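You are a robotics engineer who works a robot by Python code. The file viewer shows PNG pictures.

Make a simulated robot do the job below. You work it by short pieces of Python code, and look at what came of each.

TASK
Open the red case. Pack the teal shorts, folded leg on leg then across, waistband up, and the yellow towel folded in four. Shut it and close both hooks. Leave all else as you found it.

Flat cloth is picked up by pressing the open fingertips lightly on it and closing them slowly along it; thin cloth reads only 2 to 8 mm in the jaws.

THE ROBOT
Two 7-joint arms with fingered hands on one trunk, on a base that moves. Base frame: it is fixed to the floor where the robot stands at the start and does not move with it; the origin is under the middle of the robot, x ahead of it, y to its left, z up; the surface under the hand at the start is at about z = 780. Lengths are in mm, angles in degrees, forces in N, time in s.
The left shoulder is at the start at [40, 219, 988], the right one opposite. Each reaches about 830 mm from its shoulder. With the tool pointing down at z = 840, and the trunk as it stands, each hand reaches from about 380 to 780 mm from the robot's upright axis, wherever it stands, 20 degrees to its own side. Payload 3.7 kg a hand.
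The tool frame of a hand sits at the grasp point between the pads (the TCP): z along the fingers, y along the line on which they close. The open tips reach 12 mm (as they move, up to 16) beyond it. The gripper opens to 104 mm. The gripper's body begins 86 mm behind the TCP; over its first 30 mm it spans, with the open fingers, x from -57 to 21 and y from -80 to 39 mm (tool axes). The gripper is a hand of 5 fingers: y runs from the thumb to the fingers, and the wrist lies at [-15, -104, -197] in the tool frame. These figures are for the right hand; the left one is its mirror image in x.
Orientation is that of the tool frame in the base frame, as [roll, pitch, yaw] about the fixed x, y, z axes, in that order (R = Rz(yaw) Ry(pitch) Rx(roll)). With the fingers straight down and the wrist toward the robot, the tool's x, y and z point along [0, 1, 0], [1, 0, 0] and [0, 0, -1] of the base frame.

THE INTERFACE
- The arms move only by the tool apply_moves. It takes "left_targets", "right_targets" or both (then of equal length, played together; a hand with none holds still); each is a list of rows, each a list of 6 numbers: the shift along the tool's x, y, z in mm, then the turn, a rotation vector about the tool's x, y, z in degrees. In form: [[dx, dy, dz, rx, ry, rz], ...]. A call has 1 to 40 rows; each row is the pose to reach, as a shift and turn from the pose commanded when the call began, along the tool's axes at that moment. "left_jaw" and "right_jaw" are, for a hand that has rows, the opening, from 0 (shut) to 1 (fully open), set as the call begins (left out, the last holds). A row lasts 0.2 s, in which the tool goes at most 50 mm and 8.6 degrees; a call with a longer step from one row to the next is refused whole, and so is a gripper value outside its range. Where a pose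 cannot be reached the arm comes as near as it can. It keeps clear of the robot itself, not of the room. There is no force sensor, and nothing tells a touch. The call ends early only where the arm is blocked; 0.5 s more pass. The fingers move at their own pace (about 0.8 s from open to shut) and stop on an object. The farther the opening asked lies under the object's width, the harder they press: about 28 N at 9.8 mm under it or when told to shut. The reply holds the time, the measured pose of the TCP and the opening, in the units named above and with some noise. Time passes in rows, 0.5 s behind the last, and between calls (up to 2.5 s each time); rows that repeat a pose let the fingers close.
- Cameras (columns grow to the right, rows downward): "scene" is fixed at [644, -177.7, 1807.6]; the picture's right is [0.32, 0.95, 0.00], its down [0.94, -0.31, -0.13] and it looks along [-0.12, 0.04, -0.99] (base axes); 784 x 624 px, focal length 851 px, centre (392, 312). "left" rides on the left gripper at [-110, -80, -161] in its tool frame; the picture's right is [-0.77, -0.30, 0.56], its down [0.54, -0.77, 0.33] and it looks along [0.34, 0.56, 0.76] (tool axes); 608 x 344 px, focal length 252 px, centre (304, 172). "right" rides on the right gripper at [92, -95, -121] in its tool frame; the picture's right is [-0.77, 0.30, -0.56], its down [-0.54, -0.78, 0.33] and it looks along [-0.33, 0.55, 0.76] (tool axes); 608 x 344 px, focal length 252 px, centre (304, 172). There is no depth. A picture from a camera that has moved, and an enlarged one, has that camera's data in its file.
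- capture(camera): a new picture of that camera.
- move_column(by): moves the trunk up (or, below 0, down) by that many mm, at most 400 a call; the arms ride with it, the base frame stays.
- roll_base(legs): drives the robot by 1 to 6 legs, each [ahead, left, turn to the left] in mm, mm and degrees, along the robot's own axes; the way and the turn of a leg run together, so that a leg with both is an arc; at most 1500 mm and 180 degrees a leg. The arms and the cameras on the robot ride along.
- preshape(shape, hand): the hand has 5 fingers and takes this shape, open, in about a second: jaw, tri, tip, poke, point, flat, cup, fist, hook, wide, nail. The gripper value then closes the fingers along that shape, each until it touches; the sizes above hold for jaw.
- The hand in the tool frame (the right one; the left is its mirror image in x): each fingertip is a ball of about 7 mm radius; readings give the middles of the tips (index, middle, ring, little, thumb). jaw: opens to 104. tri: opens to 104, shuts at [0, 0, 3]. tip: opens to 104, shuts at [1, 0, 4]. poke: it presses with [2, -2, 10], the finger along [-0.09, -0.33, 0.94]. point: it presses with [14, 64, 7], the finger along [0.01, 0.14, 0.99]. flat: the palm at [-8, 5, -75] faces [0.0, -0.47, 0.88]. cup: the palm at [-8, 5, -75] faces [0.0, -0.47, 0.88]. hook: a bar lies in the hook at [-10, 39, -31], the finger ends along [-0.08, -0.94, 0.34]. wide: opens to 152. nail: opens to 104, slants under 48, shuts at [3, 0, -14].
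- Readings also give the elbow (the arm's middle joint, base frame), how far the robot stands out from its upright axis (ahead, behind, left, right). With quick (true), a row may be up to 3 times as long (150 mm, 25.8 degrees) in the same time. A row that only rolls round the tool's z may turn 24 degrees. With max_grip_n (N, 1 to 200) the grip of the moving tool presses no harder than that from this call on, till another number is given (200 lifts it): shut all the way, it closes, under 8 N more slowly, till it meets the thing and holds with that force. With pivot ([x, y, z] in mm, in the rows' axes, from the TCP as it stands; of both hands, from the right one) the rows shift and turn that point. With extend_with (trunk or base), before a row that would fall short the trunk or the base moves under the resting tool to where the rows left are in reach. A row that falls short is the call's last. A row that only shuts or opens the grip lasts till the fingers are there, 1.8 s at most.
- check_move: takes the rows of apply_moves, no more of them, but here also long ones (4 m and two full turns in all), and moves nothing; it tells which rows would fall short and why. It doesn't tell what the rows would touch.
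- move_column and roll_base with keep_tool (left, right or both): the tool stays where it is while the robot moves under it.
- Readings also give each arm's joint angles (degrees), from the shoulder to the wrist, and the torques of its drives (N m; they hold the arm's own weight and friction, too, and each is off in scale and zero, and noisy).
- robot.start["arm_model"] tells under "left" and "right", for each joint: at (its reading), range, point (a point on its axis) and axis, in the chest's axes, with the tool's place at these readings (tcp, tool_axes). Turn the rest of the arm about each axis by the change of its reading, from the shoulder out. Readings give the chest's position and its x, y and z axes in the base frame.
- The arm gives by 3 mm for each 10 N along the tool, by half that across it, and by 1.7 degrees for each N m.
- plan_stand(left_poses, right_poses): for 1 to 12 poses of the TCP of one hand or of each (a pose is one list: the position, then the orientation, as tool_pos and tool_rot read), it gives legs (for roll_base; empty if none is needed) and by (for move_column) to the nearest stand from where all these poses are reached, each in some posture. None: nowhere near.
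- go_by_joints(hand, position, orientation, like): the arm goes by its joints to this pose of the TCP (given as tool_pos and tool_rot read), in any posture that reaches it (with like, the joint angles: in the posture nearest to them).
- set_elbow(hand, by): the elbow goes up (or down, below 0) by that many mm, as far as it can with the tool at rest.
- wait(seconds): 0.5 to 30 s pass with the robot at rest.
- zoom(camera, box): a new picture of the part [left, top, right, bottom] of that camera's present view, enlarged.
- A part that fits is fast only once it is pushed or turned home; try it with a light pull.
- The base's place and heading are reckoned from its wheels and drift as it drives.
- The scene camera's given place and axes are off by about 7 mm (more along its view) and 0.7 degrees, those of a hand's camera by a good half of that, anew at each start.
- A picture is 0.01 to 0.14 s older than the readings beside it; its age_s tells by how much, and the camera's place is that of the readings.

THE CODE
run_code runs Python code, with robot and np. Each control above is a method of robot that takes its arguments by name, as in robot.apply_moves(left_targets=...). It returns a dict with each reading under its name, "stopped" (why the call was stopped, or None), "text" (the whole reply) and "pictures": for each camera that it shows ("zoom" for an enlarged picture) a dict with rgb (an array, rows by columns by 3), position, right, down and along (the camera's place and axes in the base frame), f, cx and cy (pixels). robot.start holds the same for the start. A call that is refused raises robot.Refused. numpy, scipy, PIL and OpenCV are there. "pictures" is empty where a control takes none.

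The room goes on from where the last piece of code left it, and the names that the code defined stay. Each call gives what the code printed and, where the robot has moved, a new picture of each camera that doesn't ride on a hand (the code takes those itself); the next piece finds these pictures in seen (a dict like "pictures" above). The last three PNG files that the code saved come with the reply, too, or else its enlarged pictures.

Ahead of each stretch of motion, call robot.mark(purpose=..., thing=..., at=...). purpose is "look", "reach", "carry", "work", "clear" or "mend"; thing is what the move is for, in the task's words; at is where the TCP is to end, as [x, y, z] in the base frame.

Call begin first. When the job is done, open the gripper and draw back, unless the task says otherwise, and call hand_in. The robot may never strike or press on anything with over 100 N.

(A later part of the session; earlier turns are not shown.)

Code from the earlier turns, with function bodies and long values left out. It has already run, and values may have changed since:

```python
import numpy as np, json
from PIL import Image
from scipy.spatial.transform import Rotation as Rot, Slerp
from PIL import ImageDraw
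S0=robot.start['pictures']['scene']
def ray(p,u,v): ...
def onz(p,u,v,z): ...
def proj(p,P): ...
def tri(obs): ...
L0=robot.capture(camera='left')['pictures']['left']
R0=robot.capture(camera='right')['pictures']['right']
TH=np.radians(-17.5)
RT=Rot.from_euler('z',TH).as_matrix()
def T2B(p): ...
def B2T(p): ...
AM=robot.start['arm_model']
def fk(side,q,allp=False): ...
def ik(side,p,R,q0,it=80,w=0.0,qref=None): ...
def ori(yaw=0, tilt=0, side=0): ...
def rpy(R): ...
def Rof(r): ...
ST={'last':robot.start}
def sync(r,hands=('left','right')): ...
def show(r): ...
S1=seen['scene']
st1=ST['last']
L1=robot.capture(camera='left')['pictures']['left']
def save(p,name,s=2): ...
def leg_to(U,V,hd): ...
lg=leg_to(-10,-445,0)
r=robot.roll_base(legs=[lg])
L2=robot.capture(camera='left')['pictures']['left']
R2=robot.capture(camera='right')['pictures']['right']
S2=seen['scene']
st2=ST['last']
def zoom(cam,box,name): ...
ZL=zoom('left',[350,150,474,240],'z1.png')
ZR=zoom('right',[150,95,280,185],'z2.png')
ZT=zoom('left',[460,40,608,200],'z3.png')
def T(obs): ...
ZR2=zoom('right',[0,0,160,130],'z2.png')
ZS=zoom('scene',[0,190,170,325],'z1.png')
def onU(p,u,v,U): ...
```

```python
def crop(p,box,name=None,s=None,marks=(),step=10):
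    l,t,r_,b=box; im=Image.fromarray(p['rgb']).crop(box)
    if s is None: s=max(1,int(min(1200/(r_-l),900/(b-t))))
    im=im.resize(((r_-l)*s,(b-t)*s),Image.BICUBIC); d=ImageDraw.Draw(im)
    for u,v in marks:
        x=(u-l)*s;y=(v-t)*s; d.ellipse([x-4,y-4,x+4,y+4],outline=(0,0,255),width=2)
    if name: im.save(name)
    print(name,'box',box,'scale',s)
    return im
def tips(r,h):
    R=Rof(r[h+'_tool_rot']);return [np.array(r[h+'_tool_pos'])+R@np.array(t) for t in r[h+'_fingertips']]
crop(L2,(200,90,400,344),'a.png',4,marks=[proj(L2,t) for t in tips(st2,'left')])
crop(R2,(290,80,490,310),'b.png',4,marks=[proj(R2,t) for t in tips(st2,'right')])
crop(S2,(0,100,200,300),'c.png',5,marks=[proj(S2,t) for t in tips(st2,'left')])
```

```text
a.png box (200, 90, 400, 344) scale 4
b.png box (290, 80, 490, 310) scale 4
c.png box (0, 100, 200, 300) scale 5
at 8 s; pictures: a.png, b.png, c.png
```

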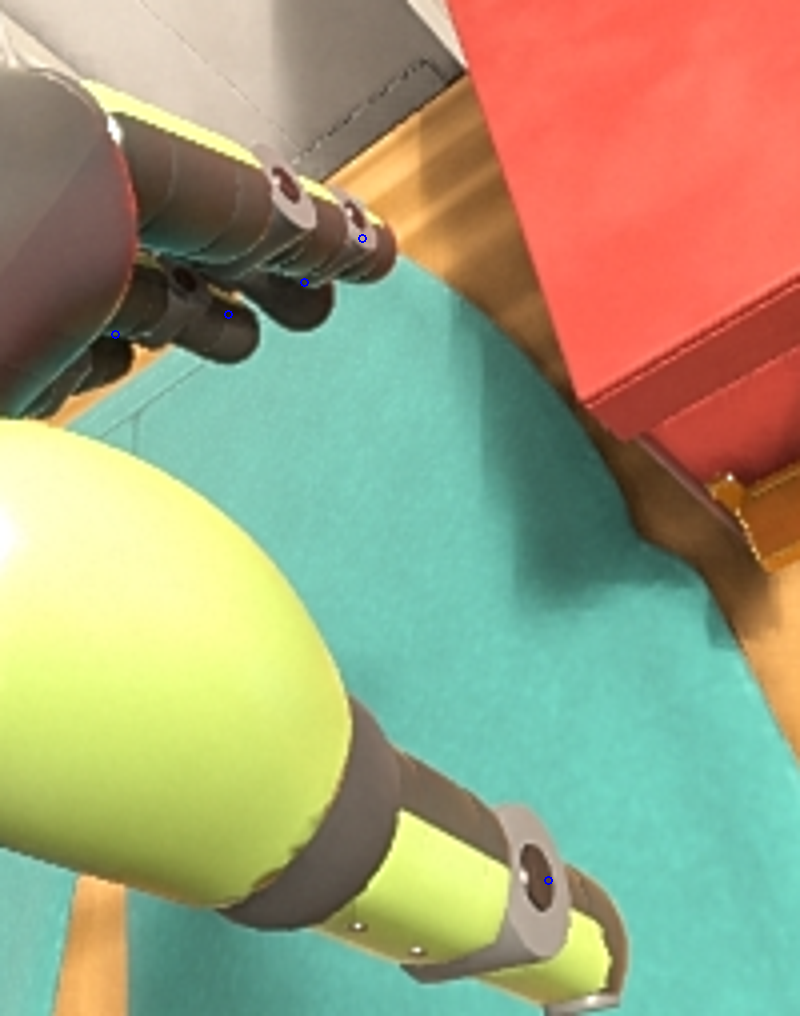

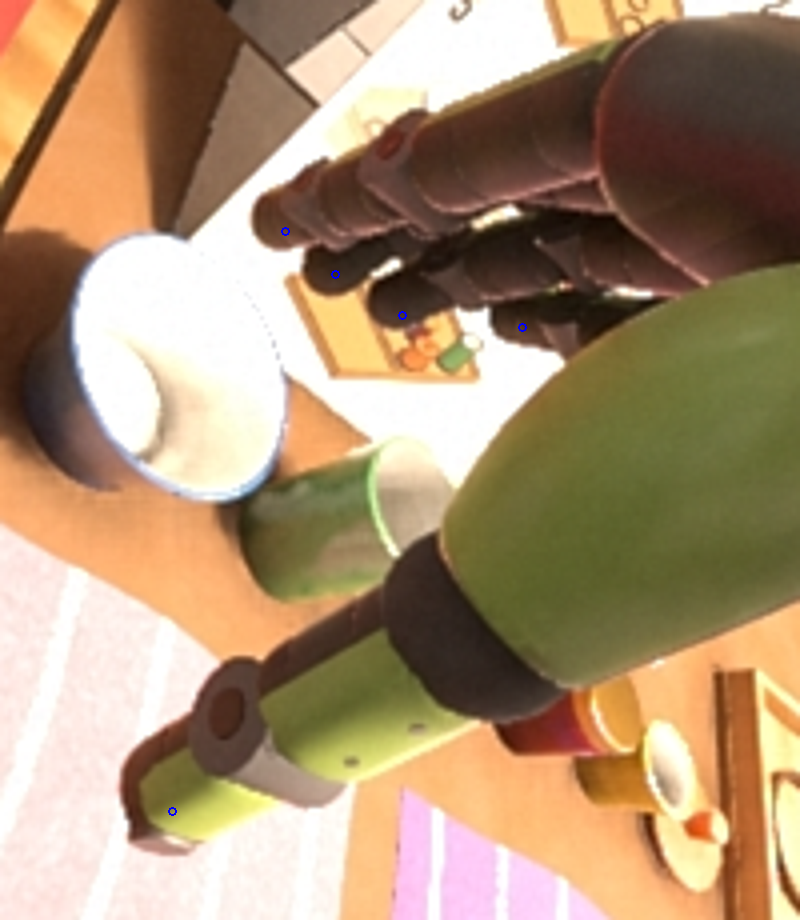

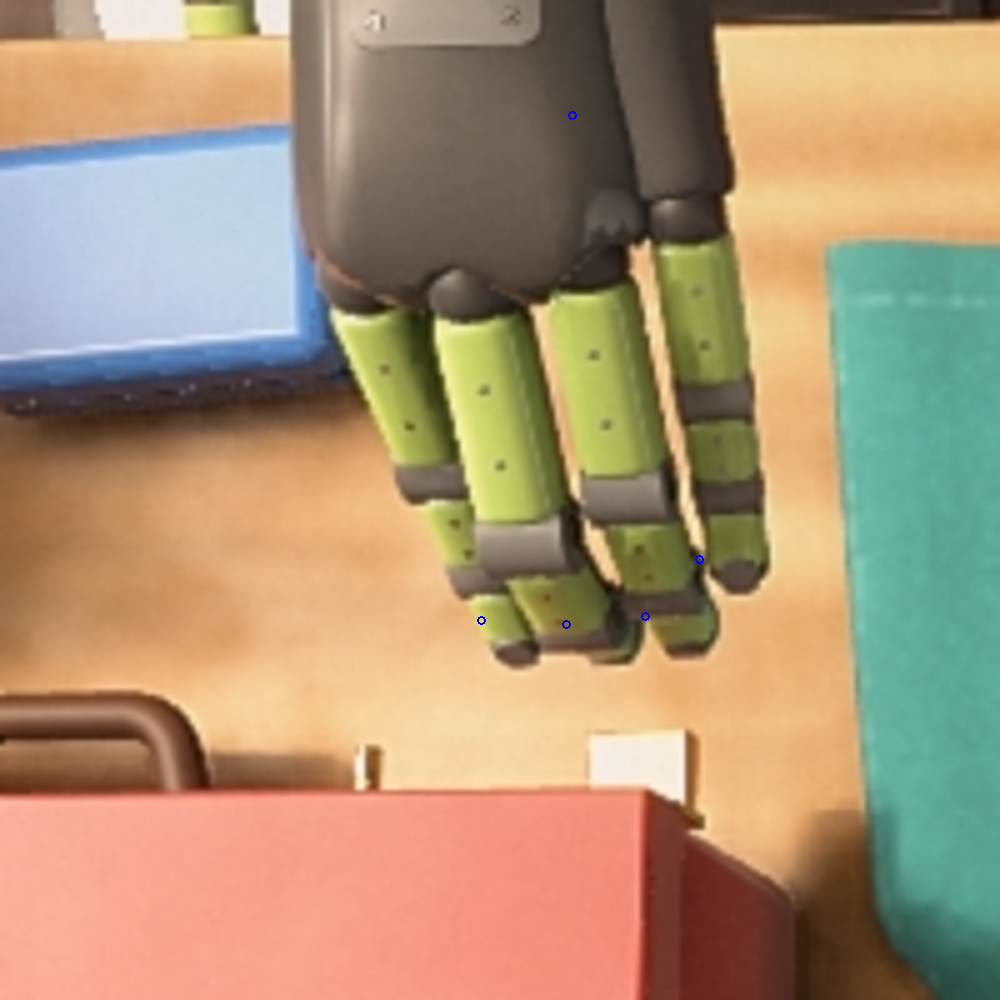

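```python
a=crop(S1,(190,240,320,320),None,6,marks=[proj(S1,t) for t in tips(st1,'right')])
b=crop(S1,(630,0,784,170),None,5,marks=[proj(S1,t) for t in tips(st1,'left')])
im=Image.new('RGB',(a.width+b.width,max(a.height,b.height)));im.paste(a,(0,0));im.paste(b,(a.width,0));im.save('a.png')
save(S2,'b.png',2)
crop(L2,(330,40,608,260),'c.png',5)
```

```text
None box (190, 240, 320, 320) scale 6
None box (630, 0, 784, 170) scale 5
c.png box (330, 40, 608, 260) scale 5
at 8 s; pictures: a.png, b.png, c.png
```

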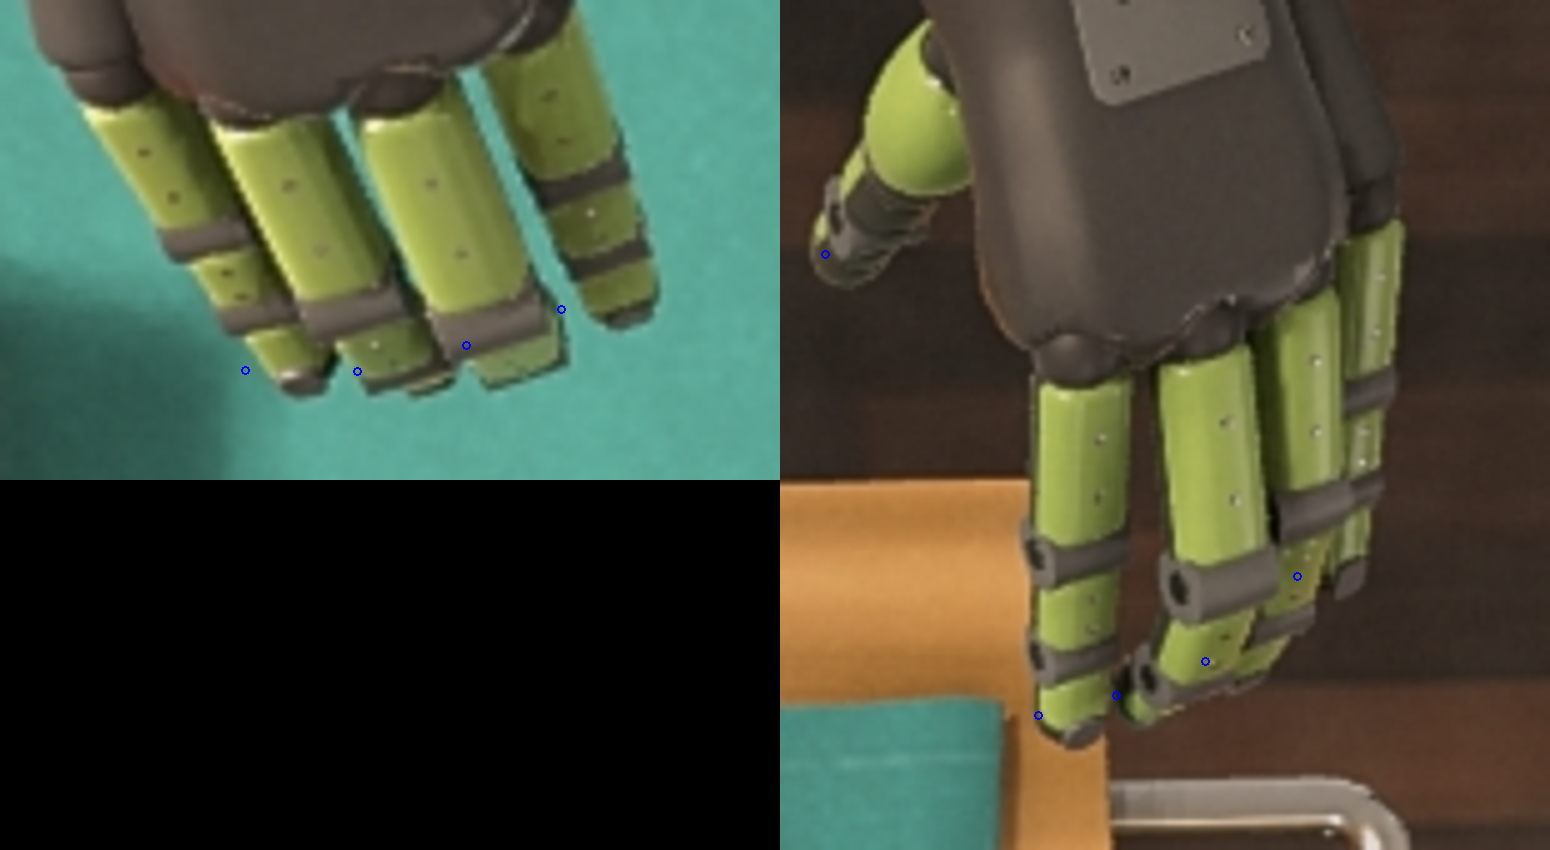

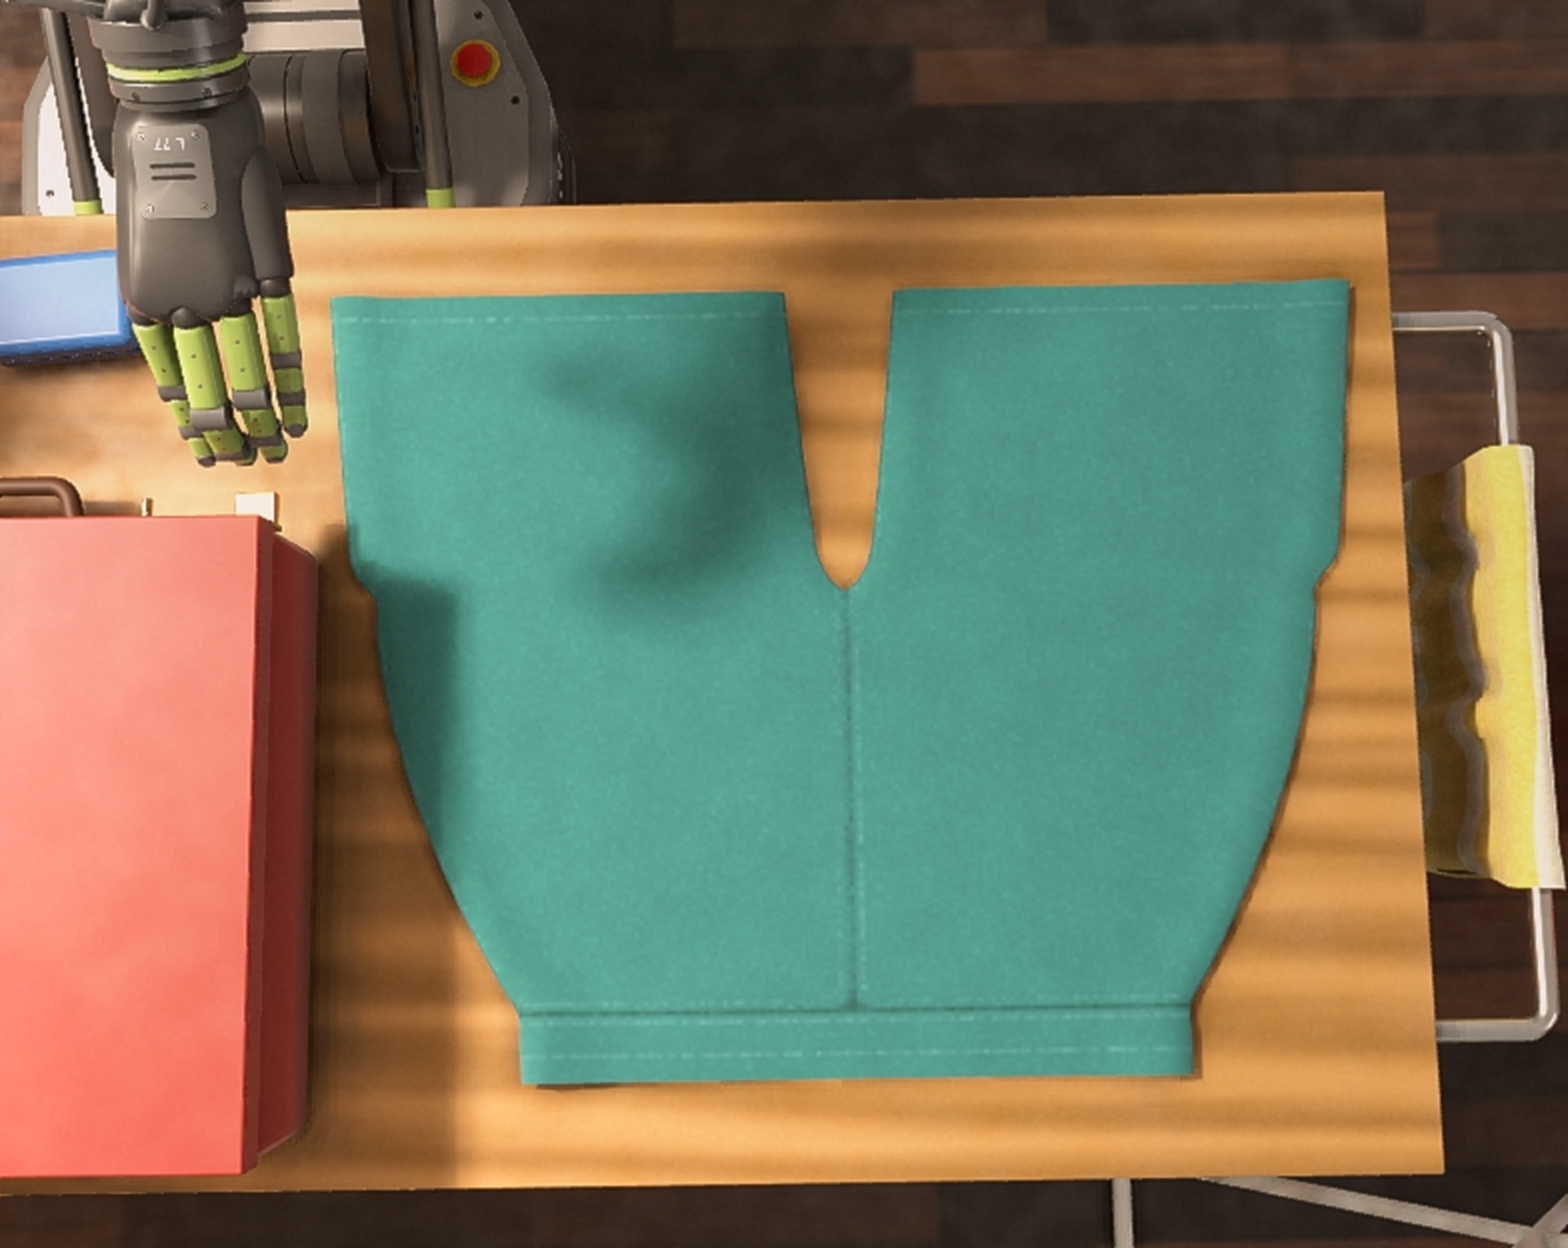

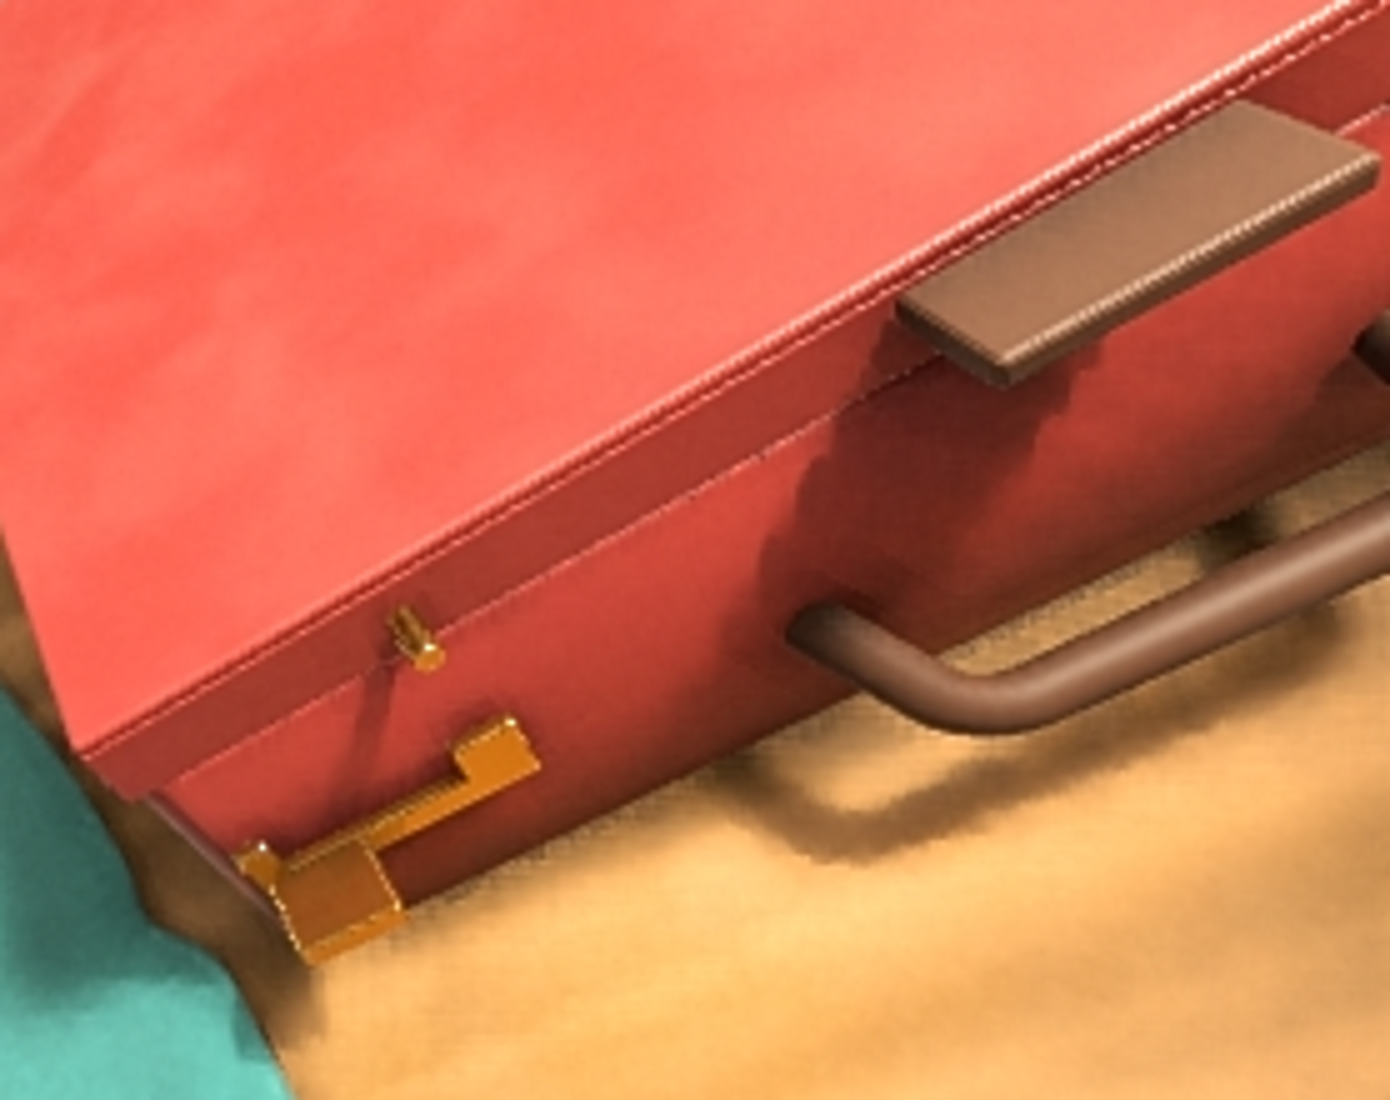

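```python
from scipy.optimize import least_squares
def rv(v): return Rot.from_rotvec(np.radians(v)).as_matrix()
def camR(p): 
    M=np.array([p['right'],p['down'],p['along']]).T; u,_,vt=np.linalg.svd(M); return u@vt
# views: name -> (pic, cam, readings, posture id, stand id)
VIEWS={}
def addview(n,p,cam,r,post,stand): VIEWS[n]=(p,cam,r,post,stand)
st0=robot.start
addview('S',S2,'scene',None,None,None); addview('ZS',ZS,'scene',None,None,None)
addview('L0',L0,'left',st0,'l0',0); addview('L1',L1,'left',st1,'l1',0); addview('R0',R0,'right',st0,'r0',0)
for n,p in dict(L2=L2,ZL=ZL,ZT=ZT).items(): addview(n,p,'left',st2,'l1',1)
for n,p in dict(R2=R2,ZR=ZR,ZR2=ZR2).items(): addview(n,p,'right',st2,'r0',1)
PRI={'scene':(np.zeros(6),[7,7,10,.7,.7,.7]),'left':(np.zeros(6),[4,4,4,.45,.45,.45]),'right':(np.zeros(6),[4,4,4,.45,.45,.45]),
 'l0':(np.zeros(6),[2.5]*3+[.3]*3),'l1':(np.zeros(6),[2.5]*3+[.3]*3),'r0':(np.zeros(6),[2.5]*3+[.3]*3),
 's0':(np.zeros(3),[1.5,1.5,.15]),'s1':(np.zeros(3),[8,8,.6]),
 'zt':(np.array([780.]),[4]),
 'case':(np.array([485,-445,0,185,345,895.]),[50,50,3,50,50,30]),
 'tab':(np.array([30,25,-5.]),[30,30,20]),'pin':(np.array([-15,115,-15.]),[20,30,20]),'pad':(np.array([-28,150,173,-60.]),[20,30,30,40])}
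def toolT(x,hand,r,post,stand):
    # true tool pose in table frame
    p=np.array(r[hand+'_tool_pos'],float);R=Rof(r[hand+'_tool_rot']); bx,by,bh=r['robot x, y, heading']
    Rb=rv([0,0,bh]); e=x[post]
    p=p+Rb@e[:3]; R=Rb@rv(e[3:])@Rb.T@R
    s=x['s%d'%stand]; b=np.array([bx,by,0]); Rs=rv([0,0,s[2]])
    p=b+Rs@(p-b); R=Rs@R
    return B2T(p)+np.array([s[0],s[1],0]),RT.T@R
def camT(x,n):
    p,cam,r,post,stand=VIEWS[n]; Rc=camR(p); pc=np.array(p['position'],float)
    if cam=='scene':
        return B2T(pc)+x['scene'][:3],rv(x['scene'][3:])@RT.T@Rc
    tp=np.array(r[cam+'_tool_pos'],float);tR=Rof(r[cam+'_tool_rot'])
    lp,lR=MOUNT[cam]
    lp=lp+x[cam][:3]; lR=rv(x[cam][3:])@lR
    wp,wR=toolT(x,cam,r,post,stand)
    return wp+wR@lp,wR@lR
MOUNT={}
for cam,lst in dict(left=[(L0,st0),(L1,st1),(L2,st2)],right=[(R0,st0),(R2,st2)]).items():
    ps=[];Rs=[]
    for p,r in lst:
        tR=Rof(r[cam+'_tool_rot']); ps.append(tR.T@(p['position']-np.array(r[cam+'_tool_pos']))); Rs.append(tR.T@camR(p))
    MOUNT[cam]=(np.mean(ps,0),Rot.from_matrix(np.array(Rs)).mean().as_matrix()); print(cam,np.array(ps))
def projT(x,n,P):
    p=VIEWS[n][0]; o,R=camT(x,n); q=R.T@(np.array(P)-o); return np.array([p['cx']+p['f']*q[0]/q[2],p['cy']+p['f']*q[1]/q[2]])
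def cs(x,u,v,dz):
    c=x['case']; return np.array([c[0],c[1],c[5]])+rv([0,0,c[2]])@np.array([u,v,dz])
def flat(n,dz=0): return lambda x: np.r_[x[n],x['zt'][0]+dz]
OBS=[]
def ob(view,fn,u,v,s=1.0,name=''): OBS.append((view,fn,np.array([u,v]),s,name))
for n,(u,v),dz,others in [('tfl',(1445,1173),0,[('L0',550,134),('L1',685,142)]),('wL',(1192,1075),4,[('L0',692,92),('L1',805,90)]),('wLb',(1190,1002),4,[('L0',697,130),('L1',808,112)]),
    ('hLo',(1349,280),4,[('L1',708,608)]),('hRi',(784,292),4,[('R0',50,518)]),('cr',(846,590),4,[('R0',355,265)]),('seam',(855,1008),4,[('R0',572,141)]),('wRb',(520,1015),4,[('R0',698,290)])]:
    PRI[n]=(B2T(onz(S0,u/2,v/2,782))[:2],[100,100]); ob('S',flat(n,dz),u/2,v/2,1.2,n)
    for w,a,b in others: ob(w,flat(n,dz),a/2,b/2,1.2,n)
nl=lambda x:cs(x,0,x['case'][3],0); nr=lambda x:cs(x,0,-x['case'][3],0); fl=lambda x:cs(x,x['case'][4],x['case'][3],0); fr=lambda x:cs(x,x['case'][4],-x['case'][3],0)
ob('S',nl,128.7,258,.8,'nl');ob('S',fl,121.7,586.5,.8,'fl');ob('R0',nl,382.5,324,1,'nl');ob('R0',fr,536,287.5,1,'fr')
ob('ZL',nl,51,155,2.5,'nl');ob('L2',fl,303.5,63,.8,'fl');ob('ZR',nr,473,189,2.5,'nr');ob('R2',fr,341.5,9,1,'fr')
tb=lambda sv,fu: (lambda x:cs(x,-x['tab'][1]*fu,sv*x['tab'][0],x['tab'][2]))
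for f_,(a,b) in [(tb(1,1),(1005,360)),(tb(-1,1),(1378,160)),(tb(-1,0),(1243,100)),(tb(1,0),(897,299))]: ob('L2',f_,330+a/5,40+b/5,.8,'tab')
for f_,(a,b) in [(tb(1,1),(55,10)),(tb(-1,1),(231,131)),(tb(-1,0),(285,98))]: ob('ZR2',f_,a,b,2,'tab')
pn=lambda s,dz=0:(lambda x:cs(x,x['pin'][0],s*x['pin'][1],x['pin'][2]+dz))
ob('ZL',pn(1),319,84,2,'pin');ob('ZR',pn(-1),218,86,2,'pin');ob('ZS',pn(1,2),340,274,3,'pin')
pd=lambda s,i:(lambda x:cs(x,x['pad'][0],s*x['pad'][i],x['pad'][3]))
ob('ZL',pd(1,2),222,308,2,'pad');ob('ZL',pd(1,1),298,271,2,'pad');ob('ZS',pd(1,1),544,261,3,'pad');ob('ZS',pd(1,2),637,259,3,'pad');ob('ZR',pd(-1,2),318,308,2,'pad');ob('ZR',pd(-1,1),249,266,2,'pad')
def tipf(hand,r,post,stand,i):
    def f(x):
        p,R=toolT(x,hand,r,post,stand); return p+R@np.array(r[hand+'_fingertips'][i])
    return f
for i,(a,b) in {0:(367,251),1:(303,301),2:(229,333),4:(581,955)}.items(): ob('L2',tipf('left',st2,'l1',1,i),200+a/4,90+b/4,1.2 if i<4 else 2,'tipL')
for i,(a,b) in {0:(283,218),1:(334,265),2:(400,297),3:(520,314),4:(170,797)}.items(): ob('R2',tipf('right',st2,'r0',1,i),290+a/4,80+b/4,1.2 if i<4 else 2,'tipR')
for i,(a,b) in {0:(510,631),1:(607,629),2:(684,622),3:(735,557)}.items(): ob('S',tipf('left',st2,'l1',1,i),a/5,100+b/5,1.2,'tipS2')
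for i,(a,b) in {0:(618,290),3:(295,357)}.items(): ob('S',tipf('right',st1,'r0',0,i),190+a/6,240+b/6,1.2,'tipS1r')
for i,(a,b) in {0:(1070,712),1:(1148,695),4:(845,253)}.items(): ob('S',tipf('left',st1,'l1',0,i),630+(a-780)/5,b/5,1.2,'tipS1l')
X={}
def solve(verbose=True):
    keys=list(PRI); sizes=[len(PRI[k][0]) for k in keys]; off=np.r_[0,np.cumsum(sizes)]
    m=np.concatenate([PRI[k][0] for k in keys]); sg=np.concatenate([np.array(PRI[k][1],float) for k in keys])
    un=lambda v:{k:v[off[i]:off[i+1]] for i,k in enumerate(keys)}
    def res(v):
        x=un(v); cams={n:camT(x,n) for n in {o[0] for o in OBS}}; out=[]
        for w,f_,uv,s,_ in OBS:
            p=VIEWS[w][0];o,R=cams[w];q=R.T@(f_(x)-o); out.append((np.array([p['cx']+p['f']*q[0]/q[2],p['cy']+p['f']*q[1]/q[2]])-uv)/s)
        return np.r_[np.concatenate(out),(v-m)/sg]
    v0=np.concatenate([X.get(k,PRI[k][0]) for k in keys])
    so=least_squares(res,v0,loss='soft_l1',f_scale=2,x_scale=np.minimum(sg,5),max_nfev=40); X.update(un(so.x))
    cov=np.linalg.inv(so.jac.T@so.jac); sd=un(np.sqrt(np.diag(cov)))
    rr=res(so.x)
    if verbose:
        for k in keys: print(k,np.round(X[k],2).tolist(),'+-',np.round(sd[k],1).tolist())
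    print('cost',so.cost,[(o[0],o[4],np.round(rr[2*i:2*i+2],1).tolist()) for i,o in enumerate(OBS) if np.abs(rr[2*i:2*i+2]).max()>1.5])
solve()
```

```text
left [[-110.3  -81.  -161.2]
 [ -74.2  -70.9 -138.8]
 [ -73.6  -71.4 -140.2]]
right [[  91.7  -94.4 -122.3]
 [  98.2  -95.8 -122.6]]
scene [-3.04, -2.18, 0.23, -0.1, -0.22, -0.21] +- [4.5, 4.3, 4.8, 0.2, 0.3, 0.3]
left [14.01, 11.12, 10.36, 0.3, 0.08, 0.09] +- [1.3, 1.2, 1.2, 0.3, 0.3, 0.3]
right [0.4, -2.64, 0.58, 0.37, -0.27, -0.47] +- [1.4, 1.3, 1.3, 0.3, 0.3, 0.3]
l0 [0.5, -29.03, 2.74, -0.1, -0.33, -0.4] +- [2.3, 3.8, 2.5, 0.3, 0.3, 0.4]
l1 [1.9, 1.9, -1.34, 0.01, 0.4, 0.49] +- [2.1, 2.3, 1.8, 0.3, 0.3, 0.3]
r0 [-1.97, 4.32, -0.29, -0.14, 0.24, 0.65] +- [2.1, 2.6, 1.7, 0.3, 0.3, 0.4]
s0 [0.19, 0.1, 0.01] +- [1.5, 1.5, 0.1]
s1 [-1.65, 0.04, 0.2] +- [3.3, 3.3, 0.2]
zt [777.75] +- [2.5]
case [483.58, -443.24, -0.39, 182.04, 345.88, 896.77] +- [3.6, 4.2, 0.3, 1.1, 2.1, 2.0]
tab [24.09, 21.22, -6.31] +- [0.2, 0.5, 1.2]
pin [-12.9, 115.87, -12.83] +- [0.8, 0.8, 1.3]
pad [-26.71, 147.46, 170.87, -63.78] +- [0.7, 0.9, 1.0, 1.4]
tfl [864.69, 403.83] +- [4.4, 4.6]
wL [806.33, 258.04] +- [3.9, 3.9]
wLb [765.22, 259.09] +- [3.7, 3.8]
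hLo [326.67, 379.89] +- [3.2, 3.5]
hRi [324.75, 27.72] +- [2.7, 3.0]
cr [512.65, 60.43] +- [3.0, 3.2]
seam [763.72, 60.68] +- [3.6, 3.7]
wRb [765.08, -136.63] +- [3.8, 4.0]
cost 68.52901184569706 [('L1', 'tfl', [0.2, -2.0]), ('R0', 'wRb', [-0.2, 2.5]), ('S', 'nl', [1.6, 0.4]), ('L2', 'tipL', [-1.5, -1.6]), ('S', 'tipS2', [1.5, -1.1])]
at 8 s; pictures: none, as the robot has not moved
```

```python
def rel(p,r,cam):
    tR=Rof(r[cam+'_tool_rot']); return tR.T@(p['position']-np.array(r[cam+'_tool_pos'])), np.round(tR.T@camR(p),3).T.tolist()
print('L0',rel(L0,st0,'left'));print('L1',rel(L1,st1,'left'));print('L2',rel(L2,st2,'left'));print('ZL',rel(ZL,st2,'left'))
print('R0',rel(R0,st0,'right'));print('R2',rel(R2,st2,'right'));print('ZR',rel(ZR,st2,'right'))
for cam in ('left','right','left','right'):
    r=robot.capture(camera=cam); p=r['pictures'][cam]
    print(cam,p['position'],r.get(cam+'_tool_pos'),rel(p,r if cam+'_tool_pos' in r else st2,cam))
print(r.keys()); print(r['text'])
```

```text
L0 (array([-110.3,  -81. , -161.2]), [[-0.771, -0.297, 0.563], [0.539, -0.775, 0.33], [0.338, 0.558, 0.757]])
L1 (array([ -74.2,  -70.9, -138.8]), [[-0.776, -0.295, 0.558], [0.533, -0.78, 0.328], [0.338, 0.552, 0.762]])
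L2 (array([ -73.6,  -71.4, -140.2]), [[-0.775, -0.295, 0.558], [0.533, -0.779, 0.329], [0.338, 0.553, 0.762]])
ZL (array([ -73.6,  -71.4, -140.2]), [[-0.775, -0.295, 0.558], [0.533, -0.779, 0.329], [0.338, 0.553, 0.762]])
R0 (array([  91.7,  -94.4, -122.3]), [[-0.773, 0.302, -0.558], [-0.539, -0.776, 0.326], [-0.334, 0.553, 0.763]])
R2 (array([  98.2,  -95.8, -122.6]), [[-0.773, 0.303, -0.557], [-0.539, -0.776, 0.326], [-0.334, 0.553, 0.764]])
ZR (array([  98.2,  -95.8, -122.6]), [[-0.773, 0.303, -0.557], [-0.539, -0.776, 0.326], [-0.334, 0.553, 0.764]])
left [ 192.8 -409.7 1092.2] None (array([ -73.6,  -71.4, -140.2]), [[-0.775, -0.295, 0.558], [0.533, -0.779, 0.329], [0.338, 0.553, 0.762]])
right [ 140.4 -666.6 1116.7] None (array([  98.2,  -95.8, -122.6]), [[-0.773, 0.303, -0.557], [-0.539, -0.776, 0.326], [-0.334, 0.553, 0.764]])
left [ 192.8 -409.7 1092.2] None (array([ -73.6,  -71.4, -140.2]), [[-0.775, -0.295, 0.558], [0.533, -0.779, 0.329], [0.338, 0.553, 0.762]])
right [ 140.4 -666.6 1116.7] None (array([  98.2,  -95.8, -122.6]), [[-0.773, 0.303, -0.557], [-0.539, -0.776, 0.326], [-0.334, 0.553, 0.764]])
dict_keys(['stopped', 'text', 'taken', 'pictures'])
taken
at 8 s; pictures: none, as the robot has not moved
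```

```python
def camT(x,n):
    p,cam,r,post,stand=VIEWS[n]; Rc=camR(p); pc=np.array(p['position'],float)
    if cam=='scene':
        return B2T(pc)+x['scene'][:3],rv(x['scene'][3:])@RT.T@Rc
    tp=np.array(r[cam+'_tool_pos'],float);tR=Rof(r[cam+'_tool_rot'])
    lp=tR.T@(pc-tp)+x[cam][:3]; lR=rv(x[cam][3:])@tR.T@Rc
    wp,wR=toolT(x,cam,r,post,stand)
    return wp+wR@lp,wR@lR
X.clear(); solve()
```

```text
scene [-4.82, -0.75, 3.54, -0.43, -0.5, -0.45] +- [4.5, 4.2, 4.5, 0.2, 0.3, 0.3]
left [3.0, 9.18, 4.23, 0.39, -0.08, 0.23] +- [1.2, 1.1, 1.1, 0.3, 0.3, 0.3]
right [-1.74, -2.45, -0.09, 0.26, -0.12, -0.3] +- [1.3, 1.3, 1.2, 0.3, 0.3, 0.3]
l0 [-1.5, -0.95, -1.59, 0.05, 0.09, -0.16] +- [2.4, 2.1, 2.3, 0.3, 0.3, 0.3]
l1 [4.46, -1.25, 0.24, -0.14, 0.01, 0.21] +- [2.4, 1.9, 1.7, 0.3, 0.2, 0.3]
r0 [-1.37, 2.22, 0.37, -0.04, 0.13, 0.41] +- [2.1, 2.1, 1.7, 0.2, 0.3, 0.3]
s0 [0.31, 0.06, 0.02] +- [1.5, 1.5, 0.1]
s1 [-3.12, -0.33, 0.24] +- [3.2, 3.3, 0.2]
zt [781.74] +- [2.4]
case [483.31, -445.46, -0.79, 180.73, 346.75, 899.48] +- [3.5, 3.8, 0.3, 1.0, 2.0, 1.9]
tab [23.9, 21.32, -4.67] +- [0.2, 0.5, 1.2]
pin [-12.56, 114.65, -12.42] +- [0.8, 0.7, 1.3]
pad [-26.08, 145.82, 169.13, -63.47] +- [0.7, 0.9, 1.0, 1.3]
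tfl [869.3, 397.97] +- [4.5, 4.1]
wL [810.78, 251.76] +- [3.9, 3.5]
wLb [769.42, 253.06] +- [3.8, 3.3]
hLo [332.45, 374.93] +- [3.3, 3.3]
hRi [330.1, 23.22] +- [2.8, 2.8]
cr [517.06, 55.31] +- [3.0, 2.9]
seam [767.22, 54.77] +- [3.6, 3.3]
wRb [767.64, -142.08] +- [3.7, 3.6]
cost 31.848599256723013 [('L1', 'tfl', [-0.3, -2.1]), ('R0', 'cr', [0.1, -2.0]), ('R0', 'wRb', [-0.4, 1.7]), ('S', 'nl', [1.7, 0.2]), ('R0', 'fr', [0.5, -1.9]), ('R2', 'tipR', [0.4, 1.5])]
at 8 s; pictures: none, as the robot has not moved
```

```python
def chest(U,V,hd,z): return np.array([U,V,z]),rv([0,0,hd])
def ikT(side,stand,p,R,q0,**k):
    c,Rc=chest(*stand); q,e,a,P=ik(side,Rc.T@(np.array(p)-c),Rc.T@R,q0,**k); return q,e,a,(Rc@P.T).T+c
HINGE=np.array([833.,879.])
def lidpt(th,a,n,H=None):
    H=HINGE if H is None else H
    t=np.radians(th); return np.array([H[0]-a*np.cos(t)+n*np.sin(t),H[1]+a*np.sin(t)+n*np.cos(t)])
def lidpose(th,V=-441,d=35,a=359,n=3,tilt=None,H=None):
    if tilt is None: tilt=np.interp(th,[0,30,60,90,100,110],[60,55,40,15,7,5])
    R=ori(0,tilt); t=lidpt(th,a,n,H); thumb=np.array([t[0],V,t[1]])
    return thumb-R@np.array([0,-d/2,3.5]),R
for stand in [(55,-315,35,1230),(80,-290,25,1230),(60,-260,30,1230),(100,-240,15,1230)]:
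    print(stand); q=np.array(AM['right']['at'])
    for th in (0,20,40,60,80,90,100,105):
        p,R=lidpose(th); q,e,a,P=ikT('right',stand,p,R,q); print('  ',th,p,q,round(e,1),round(a,1),'elbow',P[3])
poses=[list(T2B(lidpose(th)[0]))+list(rpy(RT@lidpose(th)[1])) for th in (0,30,60,80,90,100)]
print(robot.plan_stand(right_poses=poses))
def onzT(n,u,v,z,x=None):
    x=X if x is None else x
    p=VIEWS[n][0];o,R=camT(x,n); d=R@np.array([(u-p['cx'])/p['f'],(v-p['cy'])/p['f'],1]); return o+d*(z-o[2])/d[2]
def triT(obs,x=None):
    x=X if x is None else x
    A=np.zeros((3,3));b=np.zeros(3);L=[]
    for n,u,v in obs:
        p=VIEWS[n][0];o,R=camT(x,n); d=R@np.array([(u-p['cx'])/p['f'],(v-p['cy'])/p['f'],1]);d/=np.linalg.norm(d);M=np.eye(3)-np.outer(d,d);A+=M;b+=M@o;L.append((o,d))
    P=np.linalg.solve(A,b); return P,np.round([np.linalg.norm(np.cross(P-o,d)) for o,d in L],1)
print('blue far-left top',triT([('S',66,171),('L2',1157/2,603/2)]))
```

```text
(55, -315, 35, 1230)
   0 [ 479.7 -441.   898.9] [ -45.1  -21.    20.3  123.7 -162.   -23.3 -170. ] 18.1 26.9 elbow [ -11.6 -497.5 1006.3]
   20 [ 503.4 -441.  1021.1] [ -40.8  -21.    23.1  142.  -162.    11.3 -170. ] 60.9 29.4 elbow [   2.5 -488.6  992.3]
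   40 [ 568.5 -441.  1127.7] [ -54.5   71.1   40.2  142.  -162.   103.8  -89.5] 181.6 45.6 elbow [ 333.5 -758.1 1166. ]
   60 [ 667.3 -441.  1205.3] [ -33.2   84.1   50.5  138.2 -155.2   84.5 -106.9] 0.0 0.0 elbow [ 394.9 -730.7 1209.6]
   80 [ 788.3 -441.  1243.2] [ -27.2  107.7   42.2   98.1 -123.    66.7 -118.9] 0.0 0.0 elbow [ 434.6 -679.7 1321.2]
   90 [ 852.  -441.  1245.9] [ -35.   123.    36.7   71.   -99.    55.6 -133.4] 0.0 0.0 elbow [ 457.4 -616.6 1371.6]
   100 [ 915.2 -441.  1237.6] [ -59.9  140.3   46.7   22.4  -70.3   59.8 -166.2] 0.0 0.0 elbow [ 506.8 -498.9 1346.4]
   105 [ 945.9 -441.  1230.3] [ -56.1  136.8   35.7   32.3  -61.    51.1 -162.6] 32.8 5.0 elbow [ 501.7 -523.2 1351.1]
(80, -290, 25, 1230)
   0 [ 479.7 -441.   898.9] [ -46.4  -17.7   13.7  122.6 -162.   -24.2 -170. ] 10.8 29.0 elbow [ -18.5 -475.5 1007.1]
   20 [ 503.4 -441.  1021.1] [ -43.2  -21.    14.6  142.  -162.    10.2 -170. ] 62.6 33.7 elbow [ -10.6 -453.  1000.1]
   40 [ 568.5 -441.  1127.7] [ -34.3   87.3   16.5  142.  -162.   105.2  -80.6] 170.2 42.9 elbow [ 351.  -754.5 1212.4]
   60 [ 667.3 -441.  1205.3] [ -17.4  101.1   26.9  137.3 -153.    76.3  -91.5] 0.0 0.0 elbow [ 372.5 -736.  1292.7]
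   80 [ 788.3 -441.  1243.2] [ -25.6  125.2   29.2   97.  -113.9   51.2 -109.9] 0.0 0.0 elbow [ 403.3 -659.6 1395.9]
   90 [ 852.  -441.  1245.9] [ -39.8  134.8   35.3   69.5  -89.2   48.2 -133.7] 0.0 0.0 elbow [ 444.6 -600.1 1398.8]
   100 [ 915.2 -441.  1237.6] [ -64.   145.    54.9   19.6  -71.3   60.3 -167.6] 54.8 5.0 elbow [ 502.4 -519.8 1339. ]
   105 [ 945.9 -441.  1230.3] [ -63.1  144.2   54.7   18.   -62.2   59.4 -166.6] 55.3 13.8 elbow [ 500.5 -525.  1341.6]
(60, -260, 30, 1230)
   0 [ 479.7 -441.   898.9] [ -23.6   62.   -54.9  122.5  -81.8 -101.5  120.8] 0.1 0.0 elbow [ 291.9 -693.  1076.7]
   20 [ 503.4 -441.  1021.1] [ -24.    84.2  -48.5  142.   -66.7 -107.7  114.7] 33.0 6.6 elbow [ 353.8 -705.2 1182.8]
   40 [ 568.5 -441.  1127.7] [ 51.2 113.9 -79.7 142.  -20.2 -81.7 112.1] 137.7 18.8 elbow [ 279.2 -729.7 1302.9]
   60 [ 667.3 -441.  1205.3] [ 56.5 101.7 -46.1 136.2  27.6 -68.7  81.6] 0.0 0.0 elbow [ 330.1 -718.3 1270.2]
   80 [ 788.3 -441.  1243.2] [ 69.7  69.7 -33.6  95.7  42.7 -82.6  38.4] 0.0 0.0 elbow [ 452.6 -624.5 1205.1]
   90 [ 852.  -441.  1245.9] [ 84.2  56.3 -39.3  67.8  41.1 -82.9  23.3] 0.0 0.0 elbow [ 493.4 -558.4 1227.8]
   100 [ 915.2 -441.  1237.6] [108.   33.5 -46.    7.5  37.3 -66.5  -0.1] 1.8 0.6 elbow [ 505.  -443.3 1328.6]
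   105 [ 945.9 -441.  1230.3] [113.3  31.3 145.    4.  162.  -68.9  -4.1] 193.0 43.6 elbow [ 506.5 -456.1 1321.1]
(100, -240, 15, 1230)
   0 [ 479.7 -441.   898.9] [  24.1   65.6 -107.2  123.8  -75.9 -109.8 -170. ] 45.2 66.9 elbow [ 320.3 -697.9 1092.9]
   20 [ 503.4 -441.  1021.1] [  16.7   86.9  -85.3  142.   -68.8  -93.8 -170. ] 39.0 68.1 elbow [ 287.7 -742.6 1195.9]
   40 [ 568.5 -441.  1127.7] [ -40.1  145.   -21.8  142.   -14.6 -109.3 -170. ] 105.1 27.8 elbow [ 415.3 -576.1 1414.6]
   60 [ 667.3 -441.  1205.3] [ -14.4  145.   -13.9  135.8    1.9  -48.  -170. ] 63.1 42.1 elbow [ 321.7 -598.8 1475.3]
   80 [ 788.3 -441.  1243.2] [ -25.7  145.   -17.4  101.9  -34.5   -8.2 -138. ] 163.2 36.8 elbow [ 366.2 -587.9 1453.8]
   90 [ 852.  -441.  1245.9] [ -43.1  144.6   32.6   64.7  -75.4   40.7 -142.3] 0.1 0.0 elbow [ 425.6 -560.  1413. ]
   100 [ 915.2 -441.  1237.6] [ -64.   145.    57.3   18.4  -67.3   59.2 -170. ] 132.5 13.8 elbow [ 475.9 -539.3 1339.7]
   105 [ 945.9 -441.  1230.3] [ -64.   145.    57.2    9.8  -62.8   57.7 -170. ] 181.8 23.8 elbow [ 475.9 -539.3 1339.7]
{'stopped': None, 'text': 'legs: [[300.0, 450.0, 0.0], [0.0, 0.0, 15.0]]\nby: 200.0', 'legs': [[300.0, 450.0, 0.0], [0.0, 0.0, 15.0]], 'by': 200.0, 'pictures': {}}
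blue far-left top (array([ 358.9, -373.3,  808.7]), array([0.4, 0.4]))
at 8 s; pictures: scene
```

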